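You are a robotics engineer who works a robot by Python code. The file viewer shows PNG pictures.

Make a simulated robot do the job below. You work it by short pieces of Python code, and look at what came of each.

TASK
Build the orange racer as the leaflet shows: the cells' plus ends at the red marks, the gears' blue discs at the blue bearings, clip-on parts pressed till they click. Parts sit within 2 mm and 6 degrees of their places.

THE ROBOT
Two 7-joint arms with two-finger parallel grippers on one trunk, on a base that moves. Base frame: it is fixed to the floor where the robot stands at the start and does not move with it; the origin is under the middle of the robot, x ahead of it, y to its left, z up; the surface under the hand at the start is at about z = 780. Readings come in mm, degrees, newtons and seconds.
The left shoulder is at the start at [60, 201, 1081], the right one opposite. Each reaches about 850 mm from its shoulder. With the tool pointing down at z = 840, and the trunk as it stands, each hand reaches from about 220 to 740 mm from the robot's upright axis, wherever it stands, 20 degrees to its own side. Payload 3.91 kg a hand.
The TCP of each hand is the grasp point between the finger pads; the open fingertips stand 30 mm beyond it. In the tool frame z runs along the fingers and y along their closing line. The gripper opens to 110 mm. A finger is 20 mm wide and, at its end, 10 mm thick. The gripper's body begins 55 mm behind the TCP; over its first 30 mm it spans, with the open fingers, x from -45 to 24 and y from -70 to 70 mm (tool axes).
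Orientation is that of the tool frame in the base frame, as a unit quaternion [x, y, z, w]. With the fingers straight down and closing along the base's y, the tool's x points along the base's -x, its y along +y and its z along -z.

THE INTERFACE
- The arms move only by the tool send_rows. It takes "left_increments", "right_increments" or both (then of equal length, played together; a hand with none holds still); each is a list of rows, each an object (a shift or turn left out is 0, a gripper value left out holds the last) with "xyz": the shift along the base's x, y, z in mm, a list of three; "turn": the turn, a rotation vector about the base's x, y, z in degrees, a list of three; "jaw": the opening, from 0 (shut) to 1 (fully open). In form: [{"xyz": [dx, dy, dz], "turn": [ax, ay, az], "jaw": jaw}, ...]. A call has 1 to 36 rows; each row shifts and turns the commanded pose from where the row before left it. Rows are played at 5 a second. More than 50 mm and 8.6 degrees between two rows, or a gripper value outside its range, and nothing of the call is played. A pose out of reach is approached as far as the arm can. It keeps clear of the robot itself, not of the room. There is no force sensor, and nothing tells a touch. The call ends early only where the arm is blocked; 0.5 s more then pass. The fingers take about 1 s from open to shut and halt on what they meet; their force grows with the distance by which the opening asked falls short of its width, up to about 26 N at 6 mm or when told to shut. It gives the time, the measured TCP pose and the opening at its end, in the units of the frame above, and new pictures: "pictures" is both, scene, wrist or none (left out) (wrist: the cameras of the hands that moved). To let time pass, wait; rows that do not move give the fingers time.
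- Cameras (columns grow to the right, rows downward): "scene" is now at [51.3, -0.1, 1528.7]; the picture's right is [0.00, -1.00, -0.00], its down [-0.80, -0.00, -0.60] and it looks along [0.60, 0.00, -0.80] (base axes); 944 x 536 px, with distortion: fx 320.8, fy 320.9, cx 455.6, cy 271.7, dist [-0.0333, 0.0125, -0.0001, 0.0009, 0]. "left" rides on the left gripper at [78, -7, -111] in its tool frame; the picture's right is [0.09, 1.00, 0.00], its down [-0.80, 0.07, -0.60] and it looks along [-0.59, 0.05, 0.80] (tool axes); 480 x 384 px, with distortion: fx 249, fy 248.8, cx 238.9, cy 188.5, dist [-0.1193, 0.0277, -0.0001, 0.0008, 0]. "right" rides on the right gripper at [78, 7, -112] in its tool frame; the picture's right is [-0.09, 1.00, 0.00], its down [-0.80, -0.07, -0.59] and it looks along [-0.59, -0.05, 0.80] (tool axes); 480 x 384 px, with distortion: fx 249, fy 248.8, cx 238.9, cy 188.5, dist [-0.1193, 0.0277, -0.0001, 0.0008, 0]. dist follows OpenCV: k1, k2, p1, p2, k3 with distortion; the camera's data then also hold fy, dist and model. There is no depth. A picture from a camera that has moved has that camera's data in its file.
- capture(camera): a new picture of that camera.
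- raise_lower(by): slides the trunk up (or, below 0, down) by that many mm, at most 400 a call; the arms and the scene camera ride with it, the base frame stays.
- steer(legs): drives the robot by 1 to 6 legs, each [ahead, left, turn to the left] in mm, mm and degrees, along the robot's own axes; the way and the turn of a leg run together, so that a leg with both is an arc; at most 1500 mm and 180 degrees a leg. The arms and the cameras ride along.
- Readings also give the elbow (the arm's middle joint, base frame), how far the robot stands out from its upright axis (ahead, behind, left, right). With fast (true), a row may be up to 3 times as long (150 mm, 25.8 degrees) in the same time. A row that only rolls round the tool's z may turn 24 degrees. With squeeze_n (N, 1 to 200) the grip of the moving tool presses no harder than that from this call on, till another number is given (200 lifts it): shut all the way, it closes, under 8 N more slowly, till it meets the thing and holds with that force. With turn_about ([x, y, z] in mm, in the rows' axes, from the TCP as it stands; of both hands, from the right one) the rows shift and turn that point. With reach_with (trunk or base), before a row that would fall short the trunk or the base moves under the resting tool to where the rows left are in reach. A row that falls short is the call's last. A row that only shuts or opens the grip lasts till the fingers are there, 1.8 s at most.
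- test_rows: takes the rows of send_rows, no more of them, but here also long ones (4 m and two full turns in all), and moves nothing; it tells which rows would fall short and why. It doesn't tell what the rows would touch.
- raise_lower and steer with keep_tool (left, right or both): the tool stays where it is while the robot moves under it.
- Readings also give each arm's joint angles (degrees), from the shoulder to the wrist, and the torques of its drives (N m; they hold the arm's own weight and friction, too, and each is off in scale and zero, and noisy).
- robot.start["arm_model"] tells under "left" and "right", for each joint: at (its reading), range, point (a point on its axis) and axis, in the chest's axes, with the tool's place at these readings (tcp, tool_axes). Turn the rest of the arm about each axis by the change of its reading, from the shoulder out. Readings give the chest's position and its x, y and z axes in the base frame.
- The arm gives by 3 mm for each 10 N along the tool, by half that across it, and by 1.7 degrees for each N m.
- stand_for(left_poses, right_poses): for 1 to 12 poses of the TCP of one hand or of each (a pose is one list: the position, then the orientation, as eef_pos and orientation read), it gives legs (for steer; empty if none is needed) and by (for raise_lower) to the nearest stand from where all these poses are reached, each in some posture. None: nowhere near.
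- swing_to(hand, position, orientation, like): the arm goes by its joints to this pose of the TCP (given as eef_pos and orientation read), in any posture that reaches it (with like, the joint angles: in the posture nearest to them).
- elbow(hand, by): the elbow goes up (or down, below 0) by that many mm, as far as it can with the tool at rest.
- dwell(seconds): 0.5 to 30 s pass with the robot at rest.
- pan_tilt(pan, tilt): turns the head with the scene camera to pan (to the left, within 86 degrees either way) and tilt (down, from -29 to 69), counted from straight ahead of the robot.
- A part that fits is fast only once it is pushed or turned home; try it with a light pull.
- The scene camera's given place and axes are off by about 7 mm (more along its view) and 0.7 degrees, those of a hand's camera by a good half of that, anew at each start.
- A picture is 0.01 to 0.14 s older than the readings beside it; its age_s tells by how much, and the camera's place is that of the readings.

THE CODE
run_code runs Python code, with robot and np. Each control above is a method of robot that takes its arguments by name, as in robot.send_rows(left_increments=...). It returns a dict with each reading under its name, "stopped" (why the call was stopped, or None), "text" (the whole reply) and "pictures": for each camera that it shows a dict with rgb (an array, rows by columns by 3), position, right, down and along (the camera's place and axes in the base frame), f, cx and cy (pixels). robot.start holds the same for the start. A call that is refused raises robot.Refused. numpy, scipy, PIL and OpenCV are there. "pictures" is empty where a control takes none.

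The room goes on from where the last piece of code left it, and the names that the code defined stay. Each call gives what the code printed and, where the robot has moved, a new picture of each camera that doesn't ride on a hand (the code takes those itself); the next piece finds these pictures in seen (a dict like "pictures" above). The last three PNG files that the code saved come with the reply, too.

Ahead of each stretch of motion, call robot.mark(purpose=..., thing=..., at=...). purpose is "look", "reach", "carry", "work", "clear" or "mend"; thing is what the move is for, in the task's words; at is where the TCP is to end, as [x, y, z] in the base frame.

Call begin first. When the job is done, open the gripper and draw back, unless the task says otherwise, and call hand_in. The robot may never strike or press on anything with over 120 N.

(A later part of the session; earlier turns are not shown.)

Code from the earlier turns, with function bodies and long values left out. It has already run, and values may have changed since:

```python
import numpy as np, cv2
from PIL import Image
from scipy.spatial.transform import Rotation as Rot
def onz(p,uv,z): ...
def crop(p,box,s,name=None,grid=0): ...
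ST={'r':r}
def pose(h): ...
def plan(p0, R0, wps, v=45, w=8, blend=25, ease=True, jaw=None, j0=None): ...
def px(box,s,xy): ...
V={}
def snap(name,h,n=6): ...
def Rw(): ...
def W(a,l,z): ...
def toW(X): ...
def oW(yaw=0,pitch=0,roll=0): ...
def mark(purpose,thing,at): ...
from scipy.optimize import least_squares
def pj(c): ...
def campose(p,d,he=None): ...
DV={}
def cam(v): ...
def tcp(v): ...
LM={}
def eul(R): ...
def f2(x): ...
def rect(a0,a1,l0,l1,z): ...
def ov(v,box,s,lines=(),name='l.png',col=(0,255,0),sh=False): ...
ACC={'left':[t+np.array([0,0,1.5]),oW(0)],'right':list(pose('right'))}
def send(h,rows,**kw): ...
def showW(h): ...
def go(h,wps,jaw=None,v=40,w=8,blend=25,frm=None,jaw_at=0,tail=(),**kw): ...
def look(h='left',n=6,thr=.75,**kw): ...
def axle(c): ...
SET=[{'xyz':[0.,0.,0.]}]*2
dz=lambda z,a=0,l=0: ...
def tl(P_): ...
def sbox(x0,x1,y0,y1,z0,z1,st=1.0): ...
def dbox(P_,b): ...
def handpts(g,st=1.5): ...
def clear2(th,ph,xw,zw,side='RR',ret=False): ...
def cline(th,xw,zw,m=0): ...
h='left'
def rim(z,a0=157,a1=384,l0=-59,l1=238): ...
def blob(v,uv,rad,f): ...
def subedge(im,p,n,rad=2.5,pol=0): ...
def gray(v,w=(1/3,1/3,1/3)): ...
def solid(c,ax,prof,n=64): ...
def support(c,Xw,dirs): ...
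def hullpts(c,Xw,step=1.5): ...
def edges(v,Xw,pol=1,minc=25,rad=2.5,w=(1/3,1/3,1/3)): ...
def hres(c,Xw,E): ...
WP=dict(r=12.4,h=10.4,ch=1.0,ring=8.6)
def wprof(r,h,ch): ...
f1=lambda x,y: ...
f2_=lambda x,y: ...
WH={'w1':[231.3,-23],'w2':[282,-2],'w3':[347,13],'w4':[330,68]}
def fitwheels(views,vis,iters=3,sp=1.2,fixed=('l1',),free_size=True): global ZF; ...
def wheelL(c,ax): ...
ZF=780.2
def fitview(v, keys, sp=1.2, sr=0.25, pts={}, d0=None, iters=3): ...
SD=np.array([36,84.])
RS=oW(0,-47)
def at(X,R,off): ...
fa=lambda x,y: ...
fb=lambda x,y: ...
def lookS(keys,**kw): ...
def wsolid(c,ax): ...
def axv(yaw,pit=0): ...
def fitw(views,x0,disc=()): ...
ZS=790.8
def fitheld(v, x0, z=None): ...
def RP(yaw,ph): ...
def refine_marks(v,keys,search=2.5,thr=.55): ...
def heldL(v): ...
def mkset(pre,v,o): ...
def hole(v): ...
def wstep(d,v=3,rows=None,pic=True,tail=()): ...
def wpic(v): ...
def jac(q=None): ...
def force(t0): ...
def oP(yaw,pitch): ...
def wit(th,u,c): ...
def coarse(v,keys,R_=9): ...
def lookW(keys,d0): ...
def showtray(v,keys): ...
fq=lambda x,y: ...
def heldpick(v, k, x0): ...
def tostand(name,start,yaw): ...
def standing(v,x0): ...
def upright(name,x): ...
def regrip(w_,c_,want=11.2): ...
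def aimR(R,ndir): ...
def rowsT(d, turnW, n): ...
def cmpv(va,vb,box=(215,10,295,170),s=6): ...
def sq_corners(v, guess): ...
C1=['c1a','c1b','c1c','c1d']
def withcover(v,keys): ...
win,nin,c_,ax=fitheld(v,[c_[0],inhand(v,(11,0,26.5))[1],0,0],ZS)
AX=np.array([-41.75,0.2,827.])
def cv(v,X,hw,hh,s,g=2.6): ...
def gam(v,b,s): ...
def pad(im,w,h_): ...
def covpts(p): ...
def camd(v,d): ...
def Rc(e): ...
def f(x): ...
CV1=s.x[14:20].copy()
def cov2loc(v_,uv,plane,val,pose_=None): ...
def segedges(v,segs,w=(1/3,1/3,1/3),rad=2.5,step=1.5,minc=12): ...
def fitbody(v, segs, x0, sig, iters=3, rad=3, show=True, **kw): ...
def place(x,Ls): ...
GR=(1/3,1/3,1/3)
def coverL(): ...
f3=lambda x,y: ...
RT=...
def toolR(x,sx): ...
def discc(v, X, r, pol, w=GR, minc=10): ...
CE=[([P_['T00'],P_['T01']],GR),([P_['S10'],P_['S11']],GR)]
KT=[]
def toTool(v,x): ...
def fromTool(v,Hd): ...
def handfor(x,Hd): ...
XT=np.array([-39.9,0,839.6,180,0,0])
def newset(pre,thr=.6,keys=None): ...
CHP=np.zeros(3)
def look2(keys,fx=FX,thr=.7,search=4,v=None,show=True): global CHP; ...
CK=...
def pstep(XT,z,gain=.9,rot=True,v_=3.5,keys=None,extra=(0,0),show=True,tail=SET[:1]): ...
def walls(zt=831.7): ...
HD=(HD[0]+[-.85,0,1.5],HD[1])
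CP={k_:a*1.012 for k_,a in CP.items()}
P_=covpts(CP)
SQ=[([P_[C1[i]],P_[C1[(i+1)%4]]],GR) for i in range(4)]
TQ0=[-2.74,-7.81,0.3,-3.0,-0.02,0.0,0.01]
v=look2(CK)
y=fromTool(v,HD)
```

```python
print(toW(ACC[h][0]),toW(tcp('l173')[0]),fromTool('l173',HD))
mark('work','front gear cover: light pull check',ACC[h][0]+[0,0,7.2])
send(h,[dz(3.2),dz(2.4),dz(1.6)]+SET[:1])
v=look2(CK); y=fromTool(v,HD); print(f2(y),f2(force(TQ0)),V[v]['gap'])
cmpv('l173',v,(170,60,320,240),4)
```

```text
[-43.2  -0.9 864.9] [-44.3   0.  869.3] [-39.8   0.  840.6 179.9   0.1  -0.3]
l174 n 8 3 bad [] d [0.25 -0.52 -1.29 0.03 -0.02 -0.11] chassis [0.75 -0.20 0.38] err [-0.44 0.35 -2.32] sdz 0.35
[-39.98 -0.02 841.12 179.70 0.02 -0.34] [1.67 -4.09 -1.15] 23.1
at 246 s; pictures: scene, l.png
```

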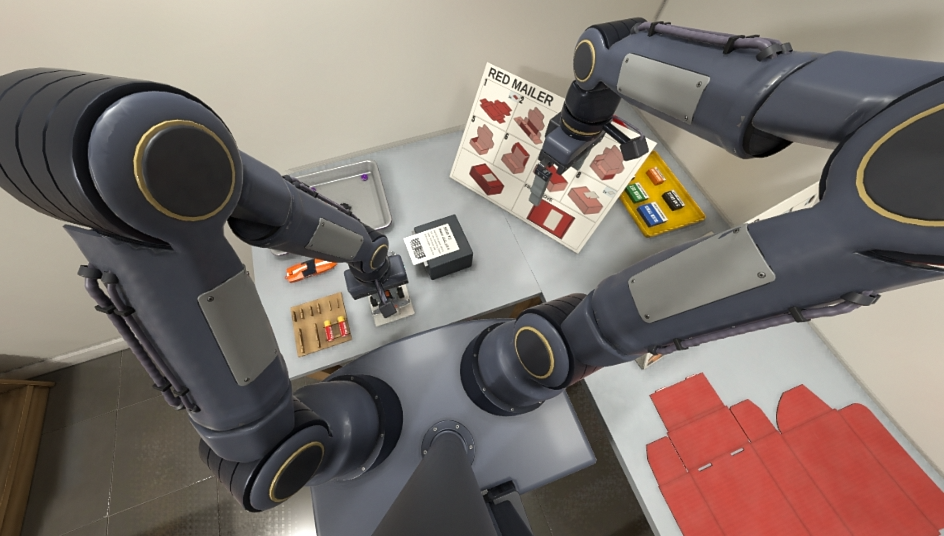

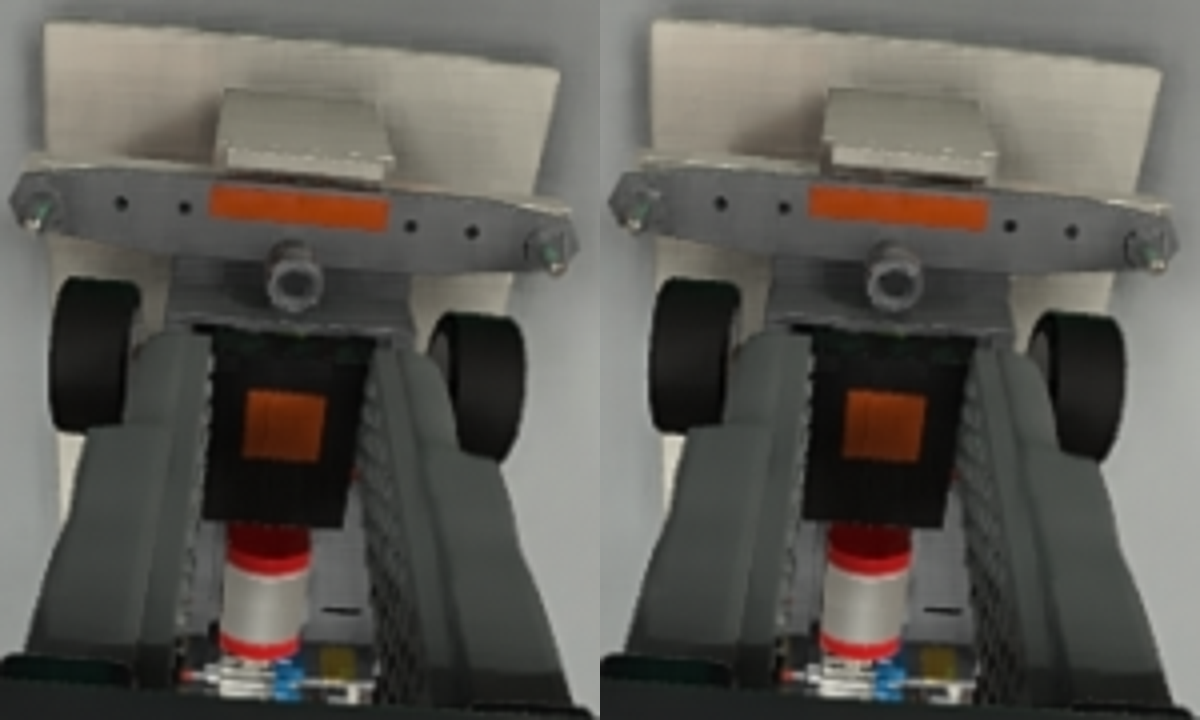

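```python
def shift(va,vb,boxes):
    out={}
    for n_,b in boxes.items():
        A=V[va]['f32'].mean(2).astype(np.float32);B=V[vb]['f32'].mean(2).astype(np.float32)
        M=np.zeros(A.shape,np.uint8);M[b[1]:b[3],b[0]:b[2]]=1
        wm=np.eye(2,3,dtype=np.float32)
        try:
            cc,wm=cv2.findTransformECC(A,B,wm,cv2.MOTION_TRANSLATION,(3,100,1e-5),M,1) if False else cv2.findTransformECC(A[b[1]:b[3],b[0]:b[2]],B,np.array([[1,0,b[0]],[0,1,b[1]]],np.float32),cv2.MOTION_TRANSLATION,(3,100,1e-5),None,1)
            out[n_]=(f2(wm[:,2]-b[:2]),round(cc,3))
        except Exception as e: out[n_]=None
    print(out)
print(toW(V['l173']['tcp']),toW(V['l174']['tcp']),eul(V['l173']['R']),eul(V['l174']['R']))
shift('l173','l174',dict(orange=(215,106,275,120),boss=(232,118,256,142),cover=(226,152,256,182),motor=(224,192,250,226),standblock=(222,76,272,98),standcorner=(175,58,200,80),cells=(380,90,440,150),disp=(60,190,110,220)))
```

```text
[-44.    1.4 868.5] [-44.1  -0.1 871.1] [0.2 0.4 0.5] [0.2 0.3 0.4]
{'orange': ('[-0.09 -0.13]', 0.951), 'boss': ('[-0.09 -0.10]', 0.967), 'cover': ('[-0.02 0.03]', 0.999), 'motor': ('[0.17 0.02]', 0.994), 'standblock': ('[1.46 -0.53]', 0.961), 'standcorner': ('[1.63 -0.54]', 0.989), 'cells': ('[-0.33 -0.29]', 0.983), 'disp': ('[2.16 -1.96]', 0.987)}
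at 246 s; pictures: none, as the robot has not moved
```

```python
def relmove(va,vb,pts,hw=9,sr=.15,show=True):
    # pts: list of (u,v,z) in view va: small rigid move of the camera against these points
    A=V[va]['f32'].mean(2).astype(np.float32);B=V[vb]['f32'].mean(2).astype(np.float32)
    c=cam(va);X=[];U=[]
    for u,v_,z in pts:
        b=(int(u-hw),int(v_-hw),int(u+hw+1),int(v_+hw+1))
        try: cc,wm=cv2.findTransformECC(A[b[1]:b[3],b[0]:b[2]],B,np.array([[1,0,b[0]],[0,1,b[1]]],np.float32),cv2.MOTION_TRANSLATION,(3,100,1e-5),None,1)
        except Exception: continue
        if cc<.9: continue
        X.append(onz(c,[(u,v_)],z)[0]);U.append(np.array([u,v_])+wm[:,2]-b[:2])
    X=np.array(X);U=np.array(U); d0=DV[va]
    def f(d):
        t,R_=campose(V[va],d0+d); return np.r_[((pj(R_.inv().apply(X-t))-U)/.12).ravel(),d[3:]/sr]
    s=least_squares(f,np.zeros(6),loss='soft_l1'); sd=np.sqrt(np.diag(np.linalg.inv(s.jac.T@s.jac)))
    if show: print('n',len(X),'move',f2(Rw().inv().apply(s.x[:3])),'rot',f2(s.x[3:]),'sd',f2(sd[:3]),'rms px',round(float(np.sqrt(np.mean(s.fun[:-3]**2))*.12),2))
    return s.x
relmove('l173','l174',[(182,66,786),(309,78,786),(230,96,823),(264,99,823),(390,74,783),(341,199,783),(402,98,795),(383,143,795),(438,108,795),(417,147,795),(460,195,790),(410,192,790),(80,208,852),(110,146,790),(60,245,852)]);
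relmove('l173','l174',[(200,111,821),(216,112,821),(272,117,821),(288,118,821),(243,130,830),(179,113,826),(308,123,826),(236,205,840),(255,212,820),(240,229,832),(225,110,821),(265,113,821)],hw=5);
```

```text
n 15 move [0.00 -0.58 1.74] rot [-0.09 0.05 0.10] sd [0.07 0.10 0.07] rms px 0.11
n 11 move [0.02 0.05 -0.06] rot [-0.04 -0.04 -0.24] sd [0.07 0.11 0.16] rms px 0.1
at 246 s; pictures: none, as the robot has not moved
```

```python
Rcv=toolR(CV1,-1); G=at(CV1[:3],Rcv,[2.0,0,24.0]); hov=G-Rcv.apply([0,0,32]); print(toW(G),toW(hov),eul(Rcv))
mark('clear','front gear cover',ACC[h][0]+[0,0,25])
send(h,[dz(-2.1),{'jaw':28/110.}]); showW(h)
mark('reach','rear gear cover',G)
p0=toW(ACC[h][0])
go(h,[(W(p0[0],p0[1],p0[2]+30),ACC[h][1]),(W(120,25,905),oW(25)),(hov+[0,0,22],Rcv),(hov,Rcv)],jaw=36,jaw_at=3,v=42,w=8,blend=16,tail=SET)
v=lookS(KT,search=5)
ov(v,(0,0,480,384),3,place(CV1,coverL()),'l.png');
```

```text
[262.5  52.7 814.3] [260.5  49.9 846.1] [54.4 -0.   6.1]
left W [-43.3  -0.1 869.1] ypr [0.3 0.  0.9] err [-0.1  0.8 -0.9] gap 28.3 q [-47.1, 44.6, -16.4, 128.0, -16.5, 20.1, 50.9] tq [-2.77, -7.2, -0.03, -2.12, -0.05, -0.18, -0.01] t 247.8
left W [261.9  50.7 846.2] ypr [53.9  0.5  5.9] err [1.4 0.7 0.1] gap 35.9 q [-25.2, 69.2, -26.5, 65.6, -0.7, 50.6, 68.9] tq [-6.04, -13.7, -0.47, -6.06, -0.1, -0.27, 0.02] t 250.5
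l175 tip [263.52 53.36 816.36] ypr [53.92 0.54 5.94] sd [2.51 2.51 2.50] d [0.00 0.00 0.00 0.00 0.00 0.00] n 0 bad [] rms []
at 250 s; pictures: scene, l.png
```

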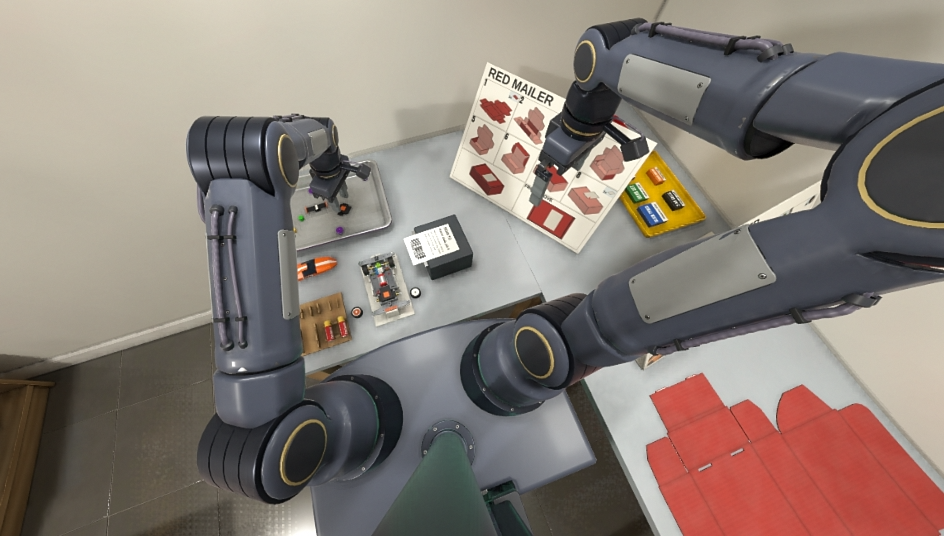

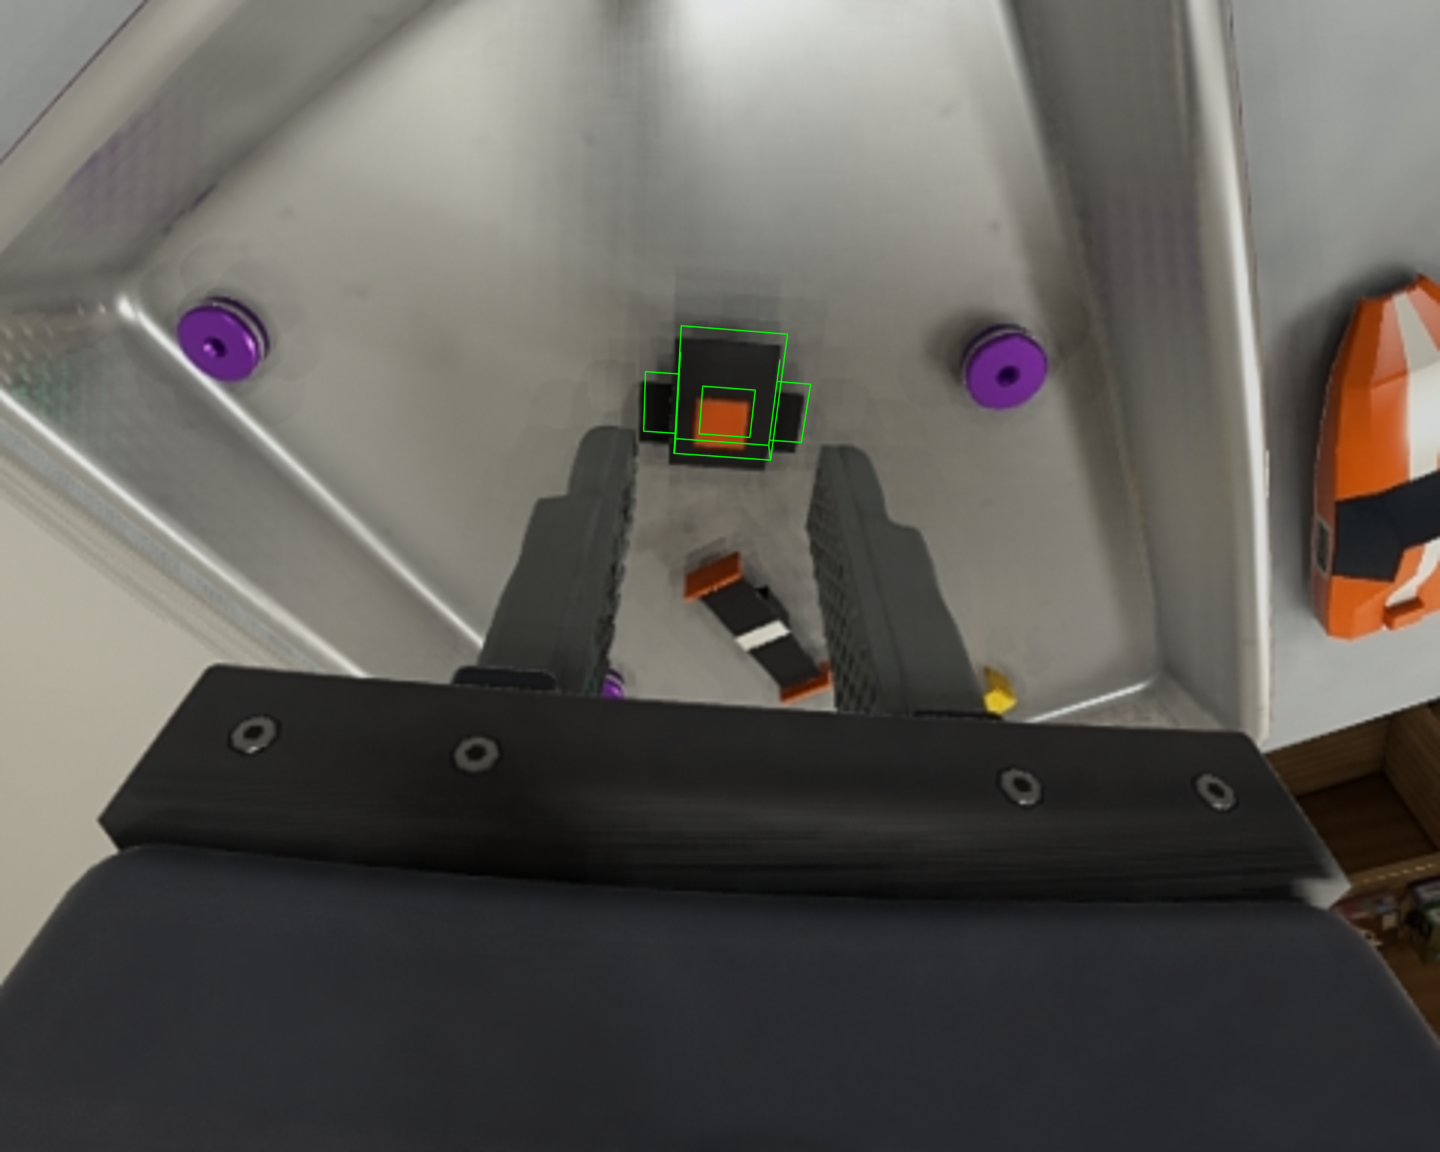

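```python
s_=snap('s175','scene',8); crop(s_,(320,235,450,345),10,'s.png');
```

```text
at 250 s; pictures: s.png
```

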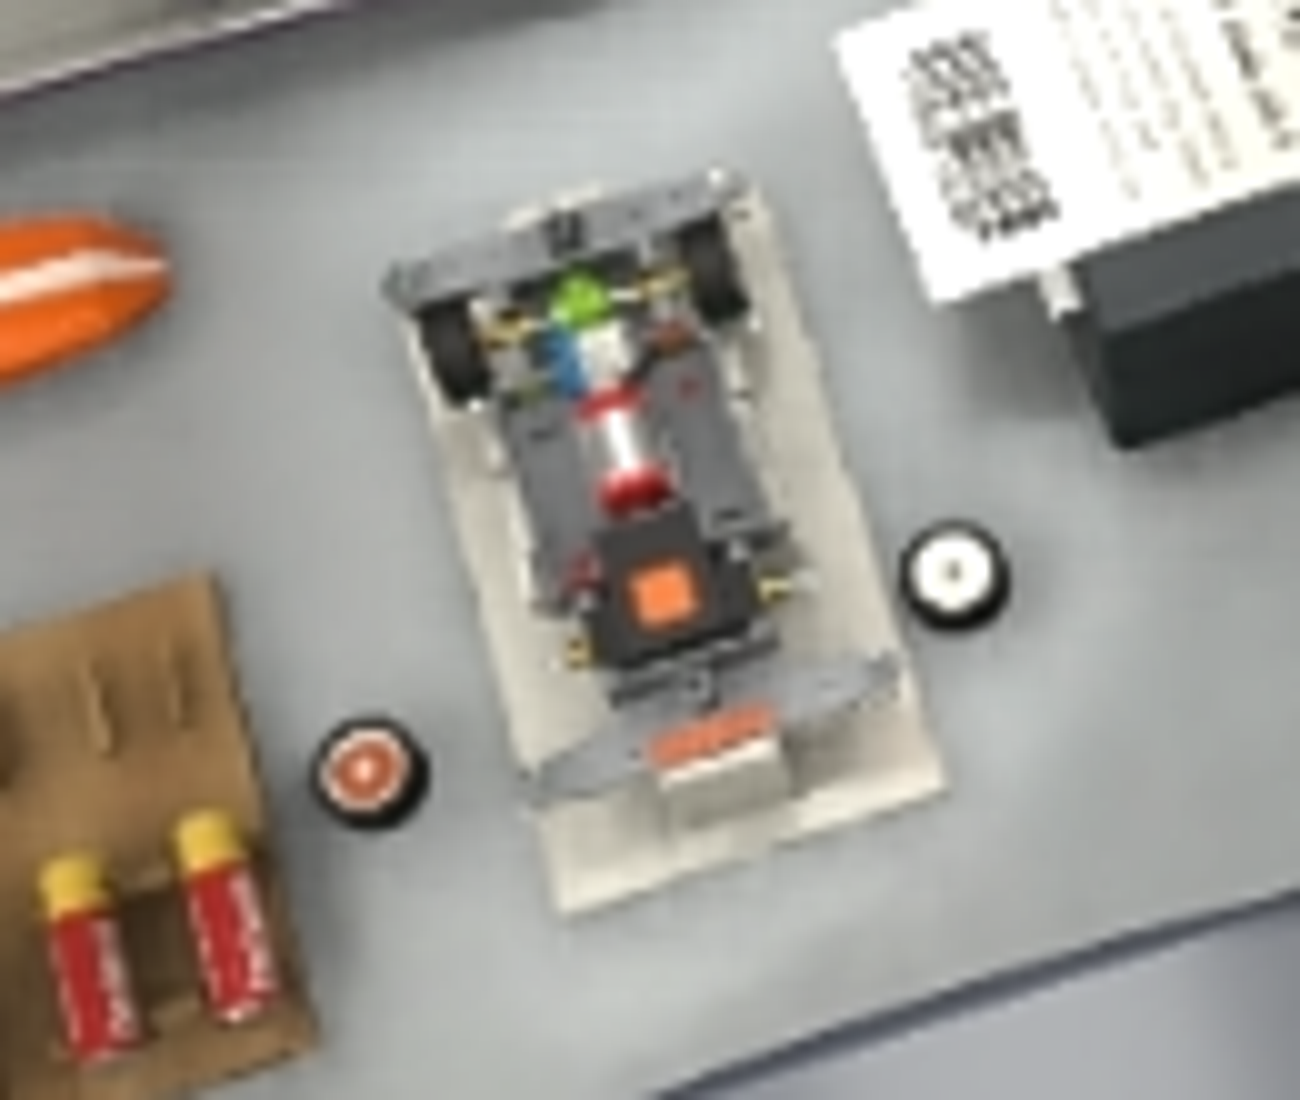

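```python
print('WP',WP,'ZF',ZF,'ZS',ZS,'SD',SD,'win',win,'nin',nin,'AX',AX,'WH',WH)
for n_ in ['RS','RA','R1','R2','Ra','Rb','Rn']:
    try: print(n_,eul(globals()[n_]))
    except Exception as e: print(n_,e)
for k in V:
    if k[0]=='l' and k[1:].isdigit() and 100<=int(k[1:])<=175:
        t,R_=tcp(k); M=Rw().inv().as_matrix()@R_.as_matrix()
        print(k,f2(toW(t)),'ypr',eul(R_).round(0),'z',M[:,2].round(2).tolist(),'y',M[:,1].round(2).tolist(),'gap',V[k]['gap'])
```

```text
': np.float64(12.825550462237631), 'h': np.float64(12.295887130085543), 'ch': np.float64(1.0648549037465678), 'ring': 8.6, 'hub': np.float64(-1.0405833933184936), 'rd': 9.22, 'zd': 5.86} ZF 780.248794269249 ZS 790.8 SD [36. 84.] win [11.   0.1 26.9] nin [ 1. -0. -0.] AX [-41.8   0.2 827. ] WH {'w1': array([231., -23.]), 'w2': array([282.5,  -2. ]), 'w3': array([346.4,  13.4]), 'w4': array([330.8,  68.9])}
RS [ -0.   0. -47.]
RA [-90. -28.  -0.]
R1 [-10.   0.  -0.]
R2 [-60.8 -15.8  -8.7]
Ra [-88.  -12.   -0.4]
Rb [-90.   0.  36.]
Rn [ 15.5   0.  180. ]
l100 [-45.64 -0.44 864.79] ypr [-0.  0. -5.] z [-0.09, 0.01, -1.0] y [0.0, 1.0, 0.01] gap 3.3
l101 [-45.53 -0.31 867.66] ypr [-0.  0. -5.] z [-0.09, 0.01, -1.0] y [0.0, 1.0, 0.01] gap 3.3
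l102 [9.05 41.50 901.75] ypr [-0.  0. -0.] z [-0.01, 0.01, -1.0] y [0.0, 1.0, 0.01] gap 59.8
l103 [222.97 6.14 887.43] ypr [ 0.  1. 18.] z [0.3, 0.01, -0.95] y [-0.0, 1.0, 0.01] gap 32.5
l104 [259.57 -1.71 832.77] ypr [ 0.  0. 43.] z [0.68, 0.01, -0.73] y [-0.0, 1.0, 0.0] gap 32.5
l105 [270.55 -3.97 811.95] ypr [ 0.  0. 43.] z [0.68, 0.01, -0.73] y [-0.0, 1.0, 0.01] gap 32.5
l106 [270.48 -4.43 812.14] ypr [ 0.  0. 43.] z [0.68, 0.01, -0.73] y [-0.0, 1.0, 0.01] gap 24.9
l107 [63.64 85.15 812.24] ypr [ -1.  -0. -47.] z [-0.73, 0.01, -0.69] y [0.01, 1.0, -0.0] gap 24.9
l108 [63.21 84.36 807.12] ypr [ -1.   0. -47.] z [-0.73, 0.01, -0.68] y [0.01, 1.0, 0.0] gap 24.9
l109 [62.96 84.25 807.61] ypr [ -1.   0. -47.] z [-0.73, 0.01, -0.69] y [0.01, 1.0, 0.0] gap 31.1
l110 [47.88 85.30 817.08] ypr [-0.  0. -0.] z [-0.0, 0.01, -1.0] y [0.0, 1.0, 0.01] gap 31.1
l111 [48.72 84.81 817.15] ypr [-0.  0. -0.] z [-0.0, 0.01, -1.0] y [0.0, 1.0, 0.01] gap 24.8
l112 [28.71 55.13 848.27] ypr [ 90. -27.   0.] z [0.46, 0.0, -0.89] y [-0.89, 0.0, -0.46] gap 24.9
l113 [30.66 52.47 850.93] ypr [ 90. -27.   0.] z [0.46, 0.0, -0.89] y [-0.89, 0.0, -0.46] gap 24.9
l114 [29.53 48.40 850.18] ypr [ 90. -27.  -0.] z [0.46, -0.0, -0.89] y [-0.89, 0.0, -0.46] gap 24.9
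l115 [29.37 43.22 850.56] ypr [ 91. -27.   0.] z [0.46, 0.01, -0.89] y [-0.89, -0.01, -0.46] gap 24.9
l116 [29.28 42.22 850.87] ypr [ 91. -27.   0.] z [0.46, 0.01, -0.89] y [-0.89, -0.01, -0.46] gap 24.9
l117 [29.07 42.11 850.92] ypr [ 91. -27.  -0.] z [0.46, 0.01, -0.89] y [-0.89, -0.02, -0.46] gap 24.9
l118 [30.76 43.91 851.22] ypr [ 89. -27.  -0.] z [0.46, -0.01, -0.89] y [-0.89, 0.02, -0.46] gap 24.9
l119 [30.52 43.60 849.62] ypr [ 89. -27.  -0.] z [0.46, -0.01, -0.89] y [-0.89, 0.02, -0.46] gap 30.7
l120 [308.40 55.34 828.83] ypr [30.  1. 43.] z [0.58, 0.35, -0.73] y [-0.5, 0.86, 0.01] gap 31.6
l121 [316.55 61.90 811.07] ypr [30.  1. 43.] z [0.58, 0.35, -0.73] y [-0.51, 0.86, 0.01] gap 31.6
l122 [316.20 59.96 811.24] ypr [30.  0. 43.] z [0.59, 0.35, -0.73] y [-0.5, 0.87, 0.01] gap 25.2
l123 [57.56 83.37 811.24] ypr [ -1.   0. -47.] z [-0.73, 0.01, -0.69] y [0.01, 1.0, 0.0] gap 24.9
l124 [60.61 84.30 809.88] ypr [ -1.   0. -47.] z [-0.74, 0.01, -0.68] y [0.01, 1.0, 0.0] gap 24.9
l125 [60.42 85.37 809.44] ypr [ -1.   0. -47.] z [-0.73, 0.01, -0.69] y [0.01, 1.0, 0.0] gap 31.1
l126 [42.45 82.32 817.41] ypr [-0.  0.  0.] z [0.0, 0.01, -1.0] y [0.01, 1.0, 0.01] gap 31.3
l127 [44.10 81.22 817.26] ypr [-0.  1. -0.] z [-0.0, 0.01, -1.0] y [0.0, 1.0, 0.01] gap 24.9
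l128 [46.74 81.36 817.08] ypr [-0.  1. -0.] z [-0.0, 0.01, -1.0] y [0.01, 1.0, 0.01] gap 29.1
l129 [44.86 80.76 817.99] ypr [-4.  1.  0.] z [0.0, 0.01, -1.0] y [0.06, 1.0, 0.01] gap 29.1
l130 [44.66 80.48 817.11] ypr [-4.  1. -0.] z [-0.01, 0.01, -1.0] y [0.07, 1.0, 0.01] gap 24.9
l131 [-27.98 54.63 849.58] ypr [88. 29. -1.] z [-0.48, -0.0, -0.88] y [-0.88, 0.02, 0.48] gap 24.6
l132 [-28.95 52.30 850.55] ypr [90. 29. -1.] z [-0.48, -0.01, -0.88] y [-0.88, 0.01, 0.48] gap 24.6
l133 [-29.80 46.01 848.94] ypr [90. 29. -1.] z [-0.48, -0.01, -0.88] y [-0.88, 0.01, 0.48] gap 24.6
l134 [-28.80 42.19 849.00] ypr [89. 29. -1.] z [-0.48, -0.0, -0.88] y [-0.88, 0.01, 0.48] gap 24.6
l135 [-30.16 44.35 850.14] ypr [91. 29. -1.] z [-0.48, -0.03, -0.88] y [-0.88, -0.01, 0.48] gap 24.6
l136 [-29.32 44.81 849.66] ypr [91. 28. -1.] z [-0.48, -0.02, -0.88] y [-0.88, -0.02, 0.48] gap 30.5
l137 [322.49 13.53 832.71] ypr [ 0.  1. 43.] z [0.68, 0.01, -0.74] y [-0.01, 1.0, 0.01] gap 30.5
l138 [331.32 12.98 809.94] ypr [ 0.  1. 43.] z [0.68, 0.01, -0.73] y [-0.01, 1.0, 0.01] gap 30.5
l139 [330.68 13.15 809.96] ypr [ 0.  1. 43.] z [0.68, 0.02, -0.73] y [-0.01, 1.0, 0.01] gap 25.1
l140 [58.54 84.70 810.54] ypr [ -0.  -0. -47.] z [-0.73, 0.01, -0.68] y [0.01, 1.0, -0.0] gap 25.1
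l141 [59.70 83.53 809.03] ypr [ -1.   0. -47.] z [-0.73, 0.01, -0.68] y [0.01, 1.0, 0.0] gap 25.1
l142 [59.56 82.49 807.25] ypr [ -1.   0. -47.] z [-0.73, 0.01, -0.69] y [0.01, 1.0, 0.0] gap 31.1
l143 [46.93 85.31 817.30] ypr [-0.  0.  0.] z [0.0, 0.0, -1.0] y [0.01, 1.0, 0.0] gap 31.2
l144 [46.29 85.11 817.34] ypr [-0.  0. -0.] z [-0.0, 0.01, -1.0] y [0.01, 1.0, 0.01] gap 24.7
l145 [29.13 -54.38 851.43] ypr [-90.  29.   1.] z [0.48, -0.01, -0.88] y [0.88, 0.01, 0.48] gap 24.5
l146 [28.70 -50.36 850.46] ypr [-90.  29.   0.] z [0.48, -0.0, -0.88] y [0.88, 0.0, 0.48] gap 24.5
l147 [28.80 -44.38 851.42] ypr [-90.  29.   1.] z [0.48, -0.01, -0.88] y [0.88, 0.0, 0.48] gap 24.5
l148 [28.41 -41.39 849.50] ypr [-92.  29.   0.] z [0.48, -0.02, -0.88] y [0.88, -0.03, 0.48] gap 24.5
l149 [29.51 -42.39 849.99] ypr [-90.  29.   1.] z [0.48, -0.01, -0.88] y [0.88, -0.01, 0.48] gap 24.5
l150 [29.62 -42.87 850.59] ypr [-90.  28.   1.] z [0.48, -0.01, -0.88] y [0.88, -0.0, 0.48] gap 30.8
l151 [226.78 -2.32 832.36] ypr [-90.   1.  43.] z [0.01, -0.68, -0.73] y [1.0, 0.01, 0.01] gap 30.8
l152 [231.73 -5.97 823.99] ypr [-90.   1.  43.] z [0.01, -0.68, -0.73] y [1.0, 0.01, 0.01] gap 30.8
l153 [229.27 -7.13 810.35] ypr [-90.   1.  43.] z [0.01, -0.68, -0.73] y [1.0, 0.01, 0.01] gap 30.8
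l154 [230.55 -7.88 809.68] ypr [-89.   1.  43.] z [0.02, -0.69, -0.73] y [1.0, 0.01, 0.02] gap 24.9
l155 [58.55 82.57 811.46] ypr [ -1.   0. -47.] z [-0.73, 0.01, -0.69] y [0.01, 1.0, 0.0] gap 24.9
l156 [59.58 83.05 808.72] ypr [ -1.   0. -47.] z [-0.73, 0.01, -0.69] y [0.01, 1.0, 0.0] gap 24.9
l157 [59.57 82.93 809.32] ypr [ -1.   0. -47.] z [-0.73, 0.01, -0.69] y [0.01, 1.0, 0.0] gap 30.7
l158 [46.21 81.55 817.09] ypr [-0.  1.  0.] z [0.0, 0.01, -1.0] y [0.0, 1.0, 0.01] gap 30.7
l159 [46.18 81.25 817.73] ypr [-0.  1. -0.] z [-0.0, 0.01, -1.0] y [0.0, 1.0, 0.01] gap 24.7
l160 [-28.74 -54.46 854.03] ypr [-91. -27.   1.] z [-0.45, -0.01, -0.89] y [0.89, -0.01, -0.45] gap 24.8
l161 [-29.53 -50.08 849.85] ypr [-90. -27.   1.] z [-0.45, -0.01, -0.89] y [0.89, -0.01, -0.45] gap 24.8
l162 [-29.42 -45.15 851.16] ypr [-90. -27.   1.] z [-0.45, -0.01, -0.89] y [0.89, -0.01, -0.45] gap 24.8
l163 [-29.00 -41.33 850.58] ypr [-89. -27.   1.] z [-0.45, -0.03, -0.89] y [0.89, 0.02, -0.46] gap 24.8
l164 [-30.89 -43.28 850.45] ypr [-91. -27.   1.] z [-0.45, 0.0, -0.89] y [0.89, -0.02, -0.45] gap 24.8
l165 [-30.05 -42.21 850.55] ypr [-91. -27.   1.] z [-0.46, -0.01, -0.89] y [0.89, -0.01, -0.46] gap 30.9
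l166 [225.87 130.37 835.10] ypr [-82.   0.  -6.] z [-0.01, 0.1, -0.99] y [0.99, 0.15, 0.0] gap 30.9
l167 [228.77 133.58 814.59] ypr [-80.   0.  -6.] z [-0.01, 0.11, -0.99] y [0.99, 0.17, 0.01] gap 30.9
l168 [227.90 132.64 816.34] ypr [-80.   0.  -6.] z [-0.01, 0.1, -0.99] y [0.98, 0.17, 0.01] gap 23.1
l169 [-42.44 0.77 881.27] ypr [-0.  1. -0.] z [0.0, 0.01, -1.0] y [0.01, 1.0, 0.01] gap 23.1
l170 [-44.35 0.35 869.60] ypr [-0. -0.  1.] z [0.01, -0.0, -1.0] y [0.0, 1.0, -0.0] gap 23.1
l171 [-44.23 0.27 869.68] ypr [-0.  0.  0.] z [0.0, 0.0, -1.0] y [0.0, 1.0, 0.0] gap 23.1
l172 [-44.20 0.35 869.81] ypr [-0.  0.  0.] z [0.0, 0.0, -1.0] y [0.0, 1.0, 0.0] gap 23.1
l173 [-44.31 0.02 869.32] ypr [-0.  0.  0.] z [0.01, 0.01, -1.0] y [0.0, 1.0, 0.01] gap 23.4
l174 [-44.41 -0.02 869.81] ypr [-0.  0.  0.] z [0.01, 0.01, -1.0] y [0.01, 1.0, 0.01] gap 23.1
l175 [261.92 50.68 846.20] ypr [54.  1.  6.] z [0.05, 0.09, -0.99] y [-0.81, 0.59, 0.01] gap 35.9
at 250 s; pictures: none, as the robot has not moved
```

```python
c=V['s175']
def sp_(xy,z): return toW(onz(c,[px((320,235),10,xy)],z)[0])
for n_,xy,z in [('sq',(663,593),840),('orange',(710,735),821),('wL',(365,768),790),('wR',(955,570),790),('rearL wheel',(455,350),835),('rearR wheel',(715,270),835),('plfL',(560,912),784),('plfR',(945,785),784),('board',(212,572),782),('board2',(318,1050),782),('cellA',(205,812),792),('disp',(1125,447),778),('label',(937,303),852),('edge1',(660,1095),778),('edge2',(1295,890),778)]:
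    print(n_,f2(sp_(xy,z)))
for k in ['plfL','plfR','oR0','oL0']: print(k,f2(toW(LM[k]['X'])))
print(toW(np.array([125.2,-34.2,0])),[ (j['range']) for j in robot.start['arm_model']['left']['joints']] if 'joints' in robot.start['arm_model']['left'] else robot.start['arm_model']['left'])
```

```text
sq [-29.77 8.09 840.00]
orange [-58.28 8.57 821.00]
wL [-27.58 90.12 790.00]
wR [-26.77 -54.79 790.00]
rearL wheel [46.76 39.07 835.00]
rearR wheel [46.27 -23.38 835.00]
plfL [-74.48 56.12 784.00]
plfR [-75.21 -36.97 784.00]
board [36.75 116.23 782.00]
board2 [-86.63 116.78 782.00]
cellA [-26.28 127.42 792.00]
disp [-5.14 -103.86 778.00]
label [12.17 -69.73 852.00]
edge1 [-121.72 45.84 778.00]
edge2 [-125.17 -106.66 778.00]
plfL [-85.37 47.54 781.21]
plfR [-85.40 -47.50 781.20]
oR0 [-70.59 -14.10 821.00]
oL0 [-70.75 14.21 821.00]
[-344.7  -36.     0. ] {'at': [-22.04, 22.27, 1.18, 96.41, -20.02, 70.62, 31.4], 'range': [[-129.0, 129.0], [-84.0, 118.0], [-147.0, 147.0], [2.0, 152.0], [-164.0, 164.0], [-115.0, 115.0], [-172.0, 172.0]], 'point': [[58.5, 146.4, -150.9], [58.3, 201.6, 0.3], [93.8, 220.3, 93.4], [176.5, 263.8, 310.8], [257.0, 214.7, 277.8], [428.0, 110.4, 207.8], [428.1, 110.4, 137.8]], 'axis': [[-0.0015, 0.3431, 0.9393], [0.3757, 0.8707, -0.3174], [-0.3499, -0.1839, -0.9186], [0.3933, 0.8611, -0.3222], [-0.8059, 0.4916, 0.33], [0.5211, 0.8535, 0.0009], [-0.0022, 0.0002, 1.0]], 'slides': [False, False, False, False, False, False, False], 'tcp': [428.4, 110.4, 2.8], 'tool_axes': [[-1.0, 0.0, -0.0022], [0.0, 1.0, -0.0002], [0.0022, -0.0002, -1.0]]}
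at 250 s; pictures: none, as the robot has not moved
```

```python
def testw(wps,v=45,w=8):
    rows=plan(*ACC[h],wps,v=v*3,w=w*3,blend=5,ease=False)
    return robot.test_rows(left_increments=rows[:36])['text']
print(toW(pose('right')[0]),ST['r']['right_elbow'] if 'right_elbow' in ST['r'] else list(ST['r']))
WL=np.array([-38,80.5,784.2]);WR=np.array([-37,-64.5,784.2])
for yaw,pit in [(-132,-47),(-132,-38),(-145,-40),(40,43)]:
    R_=oP(yaw,pit)
    print(yaw,pit,testw([(W(200,40,920),oP(yaw*.1+45,0)),(W(80,0,930),oP(yaw*.5+20,pit*.3)),(at(WR+[0,0,90],R_,[0,0,24]),R_),(at(WR,R_,[0,0,24]),R_)])[:600])
for yaw,pit in [(0,43),(20,43),(-30,43)]:
    R_=oP(yaw,pit)
    print(yaw,pit,testw([(W(200,60,920),oP(45,0)),(at(WL+[0,0,90],R_,[0,0,24]),R_),(at(WL,R_,[0,0,24]),R_)])[:600])
```

```text
[ -17.  -367.9 1080.2] [53.2, -346.6, 1397.1]
-132 -47 left hand would fall short: row 9 (row 9: the arm would meet the robot's body; short by 19.0 mm and 1.0 degrees; the last pose is in reach with the trunk moved by -50.0 mm; with reach_with the robot looks for a place from which the rows are in reach)
-132 -38 every row is in reach
-145 -40 left hand would fall short: row 10 (row 10: the arm would meet the robot's body; short by 19.0 mm and 1.0 degrees; the last pose is in reach with the trunk moved by -50.0 mm; with reach_with the robot looks for a place from which the rows are in reach)
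40 43 left hand would fall short: row 4 (row 4: the arm would meet the robot's body; short by 62.0 mm and 4.0 degrees; the last pose is in reach with the trunk moved by -100.0 mm; with reach_with the robot looks for a place from which the rows are in reach)
0 43 left hand would fall short: row 4 (row 4: the arm would meet the robot's body; short by 94.0 mm and 7.0 degrees; the last pose is in reach with the trunk moved by -250.0 mm; with reach_with the robot looks for a place from which the rows are in reach)
20 43 left hand would fall short: row 4 (row 4: the arm would meet the robot's body; short by 92.0 mm and 5.0 degrees; the last pose is in reach with the trunk moved by -100.0 mm; with reach_with the robot looks for a place from which the rows are in reach)
-30 43 left hand would fall short: row 4, 5 (row 4: joint 4 at its end (1 is at the shoulder); short by 16.0 mm and 5.0 degrees; the last pose is in reach with the trunk moved by -250.0 mm; with reach_with the robot looks for a place from which the rows are in reach)
at 250 s; pictures: scene
```

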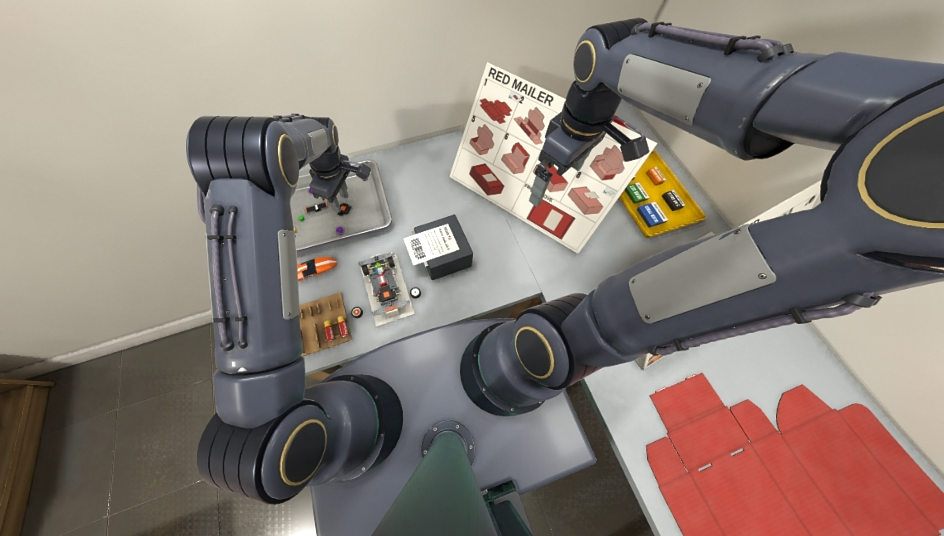

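```python
RwR=oP(-132,-38); winR=np.array([-4.5,0,30.]); GwR=at(WR,RwR,winR); hovR=GwR-RwR.apply([0,0,42])+[0,0,6]
wA=[(W(235,45,895),oP(35,0)),(W(100,-10,930),oP(-50,-8)),(W(-35,-70,900),oP(-120,-30)),(hovR,RwR)]
SD2=(52,84,790.8); RsR=oP(-90,52)
wB=[(GwR,RwR),(hovR+[0,0,30],RwR),(W(0,10,900),oP(-100,0)),(at(np.add(SD2,(0,0,40)),RsR,winR),RsR),(at(SD2,RsR,winR),RsR)]
print(testw(wA+wB))
Rv=oP(-90,0); wC=[(at(SD2,Rv,(11,0,26.9)),Rv),(W(0,0,900),Rv),(W(-29,-54,852),oW(-90,-27)) ]
print(eul(tcp('l161')[1]),eul(oW(-90,0,-27)),eul(oW(-90,-27)))
for yaw in (-90,-70,-55):
    R_=oP(yaw,43); print(yaw,testw([(W(100,0,930),oP(-50,0)),(W(-29,-54,870),tcp('l161')[1]),(W(-30,20,920),oP(yaw,10)),(at(WL+[0,25,30],R_,(3.9,0,29.8)),R_),(at(WL,R_,(3.9,0,29.8)),R_),(W(0,90,860),oP(yaw/2,0)),(at((*SD,790.8),RS,(3.9,0,29.8)),RS)])[:500])
```

```text
every row is in reach
[-90.4 -27.    0.6] [-90. -27.  -0.] [-90.   0. -27.]
-90 every row is in reach
-70 every row is in reach
-55 every row is in reach
at 250 s; pictures: scene
```

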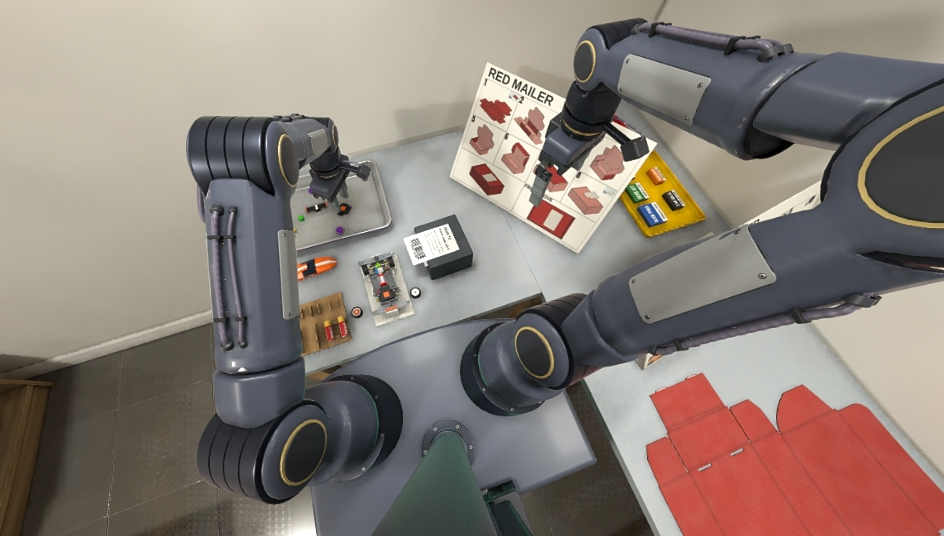

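```python
def hpts(gap):
    H=handpts(gap/2,3); H['f']=H['f']+[-.7,0,1.5]
    H['b']=np.vstack([H['b'],sbox(-45,24,-70,70,-85,-55,6)*[1,(gap+30+56)/196 if gap<56 else 1,1]]); return H
OBST=dict(disp=(-16,111,-220,-105,778,852),lip=(-5,90,-113,-96,778,852),label=(2,79,-180,-76,851,852.5),bumpF=(-73,-58,-45,45,778,831),bumpR=(58,73,-45,45,778,843),mid=(-58,58,-31,31,778,841),wheelsR=(29,55,-38,38,814,840),plate=(-85.5,85.5,-47.5,47.5,778,781.2),table=(-133,500,-500,260,700,778),cells=(-91,-38,110,160,778,798),board=(-97,27,107,250,778,783),holders=(-90,20,112,250,778,798),body=(92,138,100,240,778,803))
def chk(wps,gap,frm=None,obst=None,v=42,w=8,blend=25,skip=()):
    p,R_=frm if frm is not None else ACC[h]; p=np.array(p); H=hpts(gap); res={}
    for r_ in plan(p,R_,wps,v=v,w=w,blend=blend):
        for k in range(3):
            p=p+np.array(r_['xyz'])/3; R_=Rot.from_rotvec(np.array(r_['turn'])/3,degrees=True)*R_
            M=Rw().inv().as_matrix()@R_.as_matrix(); t=toW(p)
            for hk,P in H.items():
                X=P@M.T+t
                for n_,b in (obst or OBST).items():
                    if n_ in skip: continue
                    d=dbox(X,b).min()
                    if d<res.get(n_,(99,))[0]: res[n_]=(round(float(d),1),hk)
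    return {k:x for k,x in res.items() if x[0]<25}
print(chk(wA,33)); print(chk(wB[:1],31,frm=(hovR,RwR))); print(chk(wB[1:],25,frm=(GwR,RwR)))
```

```text
{'mid': (19.4, 'f'), 'label': (14.0, 'f'), 'disp': (14.3, 'f'), 'lip': (16.6, 'f'), 'bumpF': (10.9, 'f')}
{'disp': (10.5, 'b'), 'lip': (13.8, 'f2'), 'label': (23.8, 'b'), 'bumpF': (2.6, 'f2'), 'mid': (7.7, 'f'), 'plate': (1.2, 'f'), 'table': (1.2, 'f')}
{'disp': (14.2, 'f2'), 'lip': (17.4, 'f2'), 'label': (23.0, 'f'), 'bumpF': (6.1, 'f'), 'bumpR': (4.8, 'f'), 'mid': (9.5, 'f'), 'wheelsR': (7.3, 'f'), 'plate': (7.9, 'f'), 'table': (1.0, 'f'), 'holders': (3.5, 'f2'), 'board': (5.7, 'c'), 'body': (11.5, 'f2')}
at 250 s; pictures: none, as the robot has not moved
```

```python
mark('mend','fallen front wheel (right side)',GwR)
go(h,wA,jaw=31.5,v=42,w=8.2,blend=30,tail=SET)
v=look(h,search=5,sp=2.5,sr=.6,near=999)
ov(v,(0,0,480,384),3,wheelL(WR,np.array([0,0,1.]))+[rect(-85.4,85.4,-47.5,47.5,781.2)],'l.png');
```

```text
left W [-62.9 -91.1 849.8] ypr [-132.1    0.1  -37.7] err [1.4 3.7 0.1] gap 31.2 q [-61.7, 67.8, 4.4, 108.8, -56.5, 59.4, -16.9] tq [-2.12, -11.06, 0.7, -1.58, -0.1, 0.62, 0.02] t 255.9
l176 tip [-50.94 -77.41 827.76] ypr [-132.69 0.44 -36.58] sd [0.13 0.15 0.42] d [-0.07 0.78 2.05 -0.87 0.81 -0.63] n 9 bad ['oL0', 'sfR', 'stR', 'stL'] rms [0.25]
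at 256 s; pictures: scene, l.png
```

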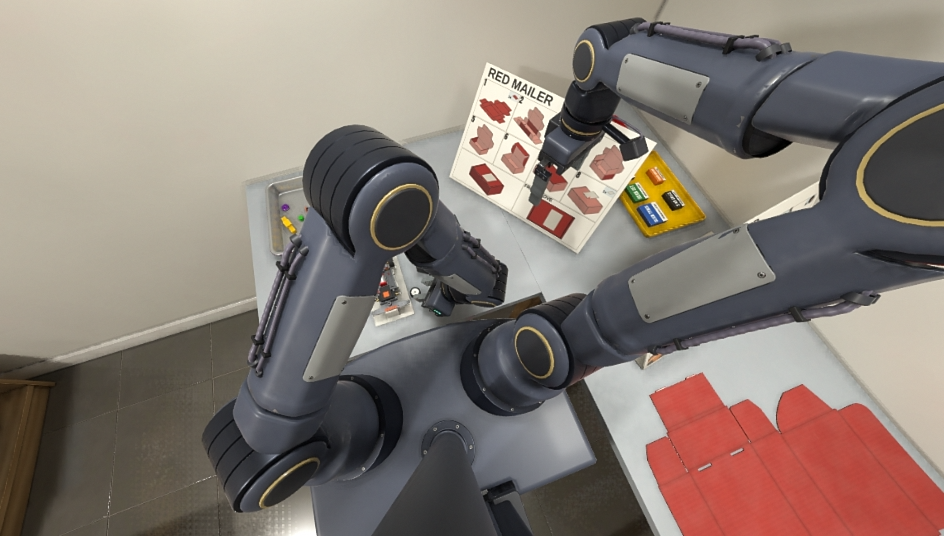

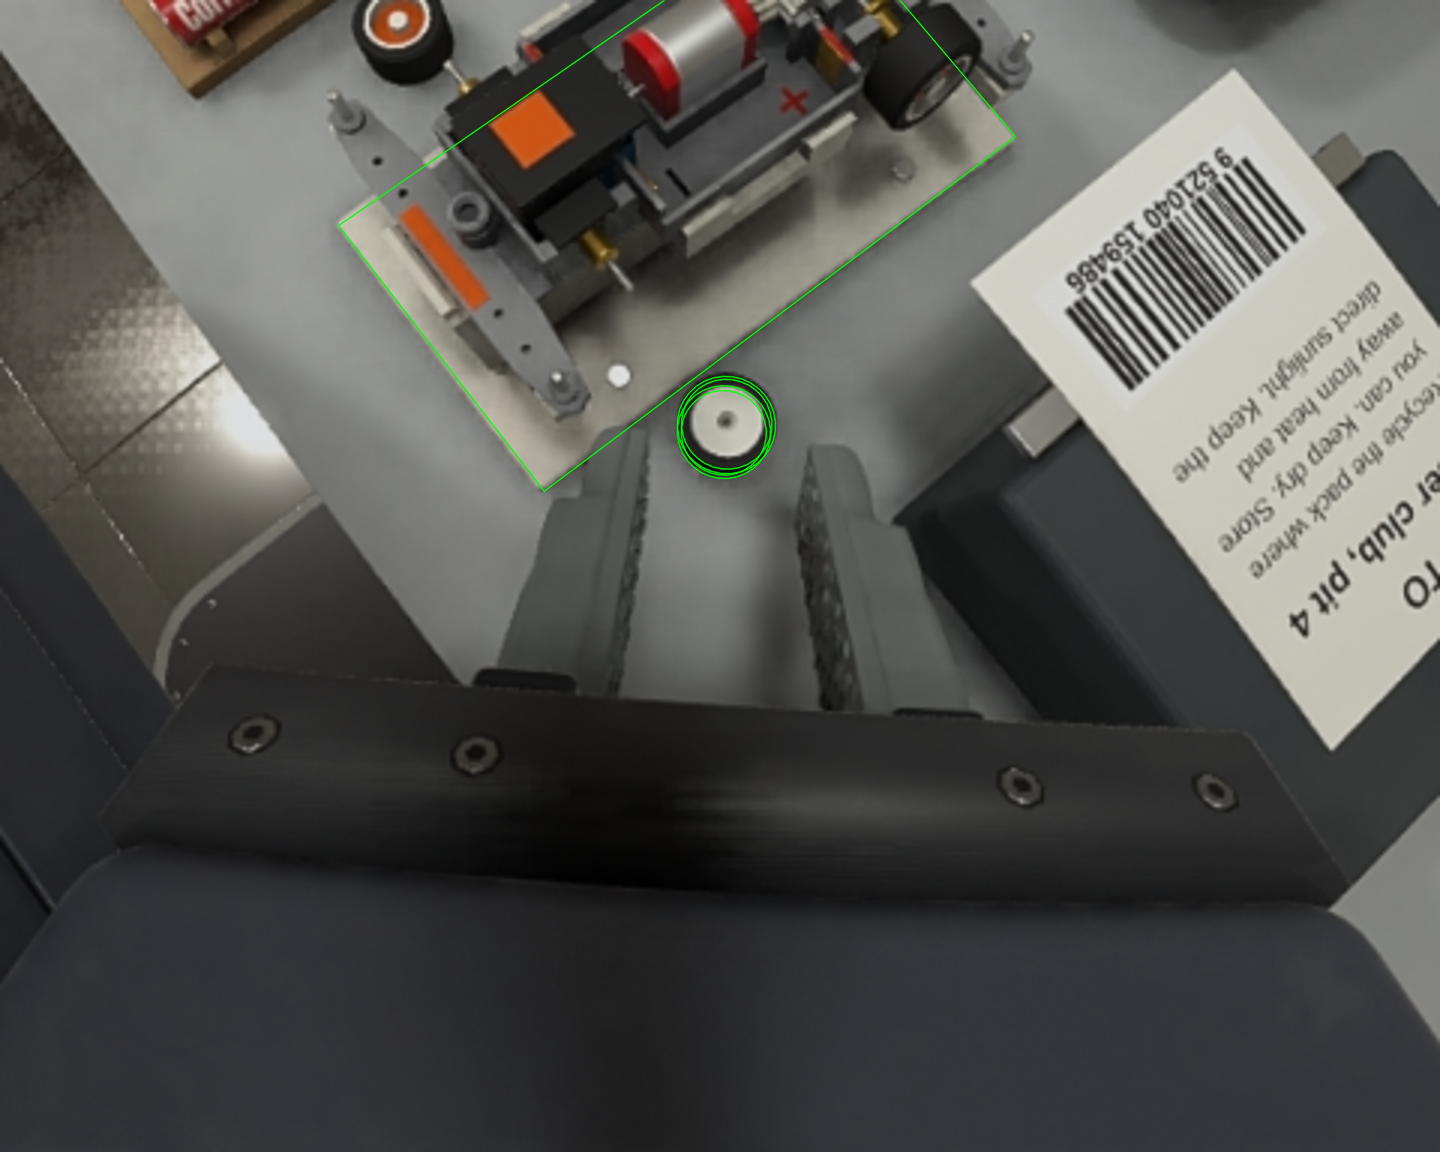

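```python
def lying(v,x0,freez=False):
    x=np.array(x0,float); S=lambda x:solid((x[0],x[1],x[2] if freez else x0[2]),(0,0,1),wprof(WP['r'],WP['h'],WP['ch']))
    for it in range(3):
        E=edges(v,S(x),minc=25,rad=3 if it==0 else 2)
        s=least_squares(lambda x:np.r_[hres(cam(v),S(x),E),(x-x0)/10],x,loss='soft_l1',f_scale=.3);x=s.x
    print('lying',f2(x),round(s.cost,2),len(s.fun)); return x
print(list(V[v]['obs']))
x=lying(v,WR); lying(v,x,True); print(f2(discc(v,(x[0],x[1],784.15+5.86),9.22,-1)))
a=ov(v,(100,0,300,175),7,place([-39.9,0,839.9,180,0,0],coverL())+axle(AX),None)
Image.fromarray(a).save('l.png')
```

```text
['hfRo', 'hfRi', 'hfLi', 'hfLo', 'hrRo', 'oR0', 'oR1', 'oL1', 'bfR']
lying [-36.49 -64.02 784.20] 2.61 74
lying [-37.09 -64.40 787.59] 0.31 75
[-36.41 -63.99 790.01]
at 256 s; pictures: l.png
```

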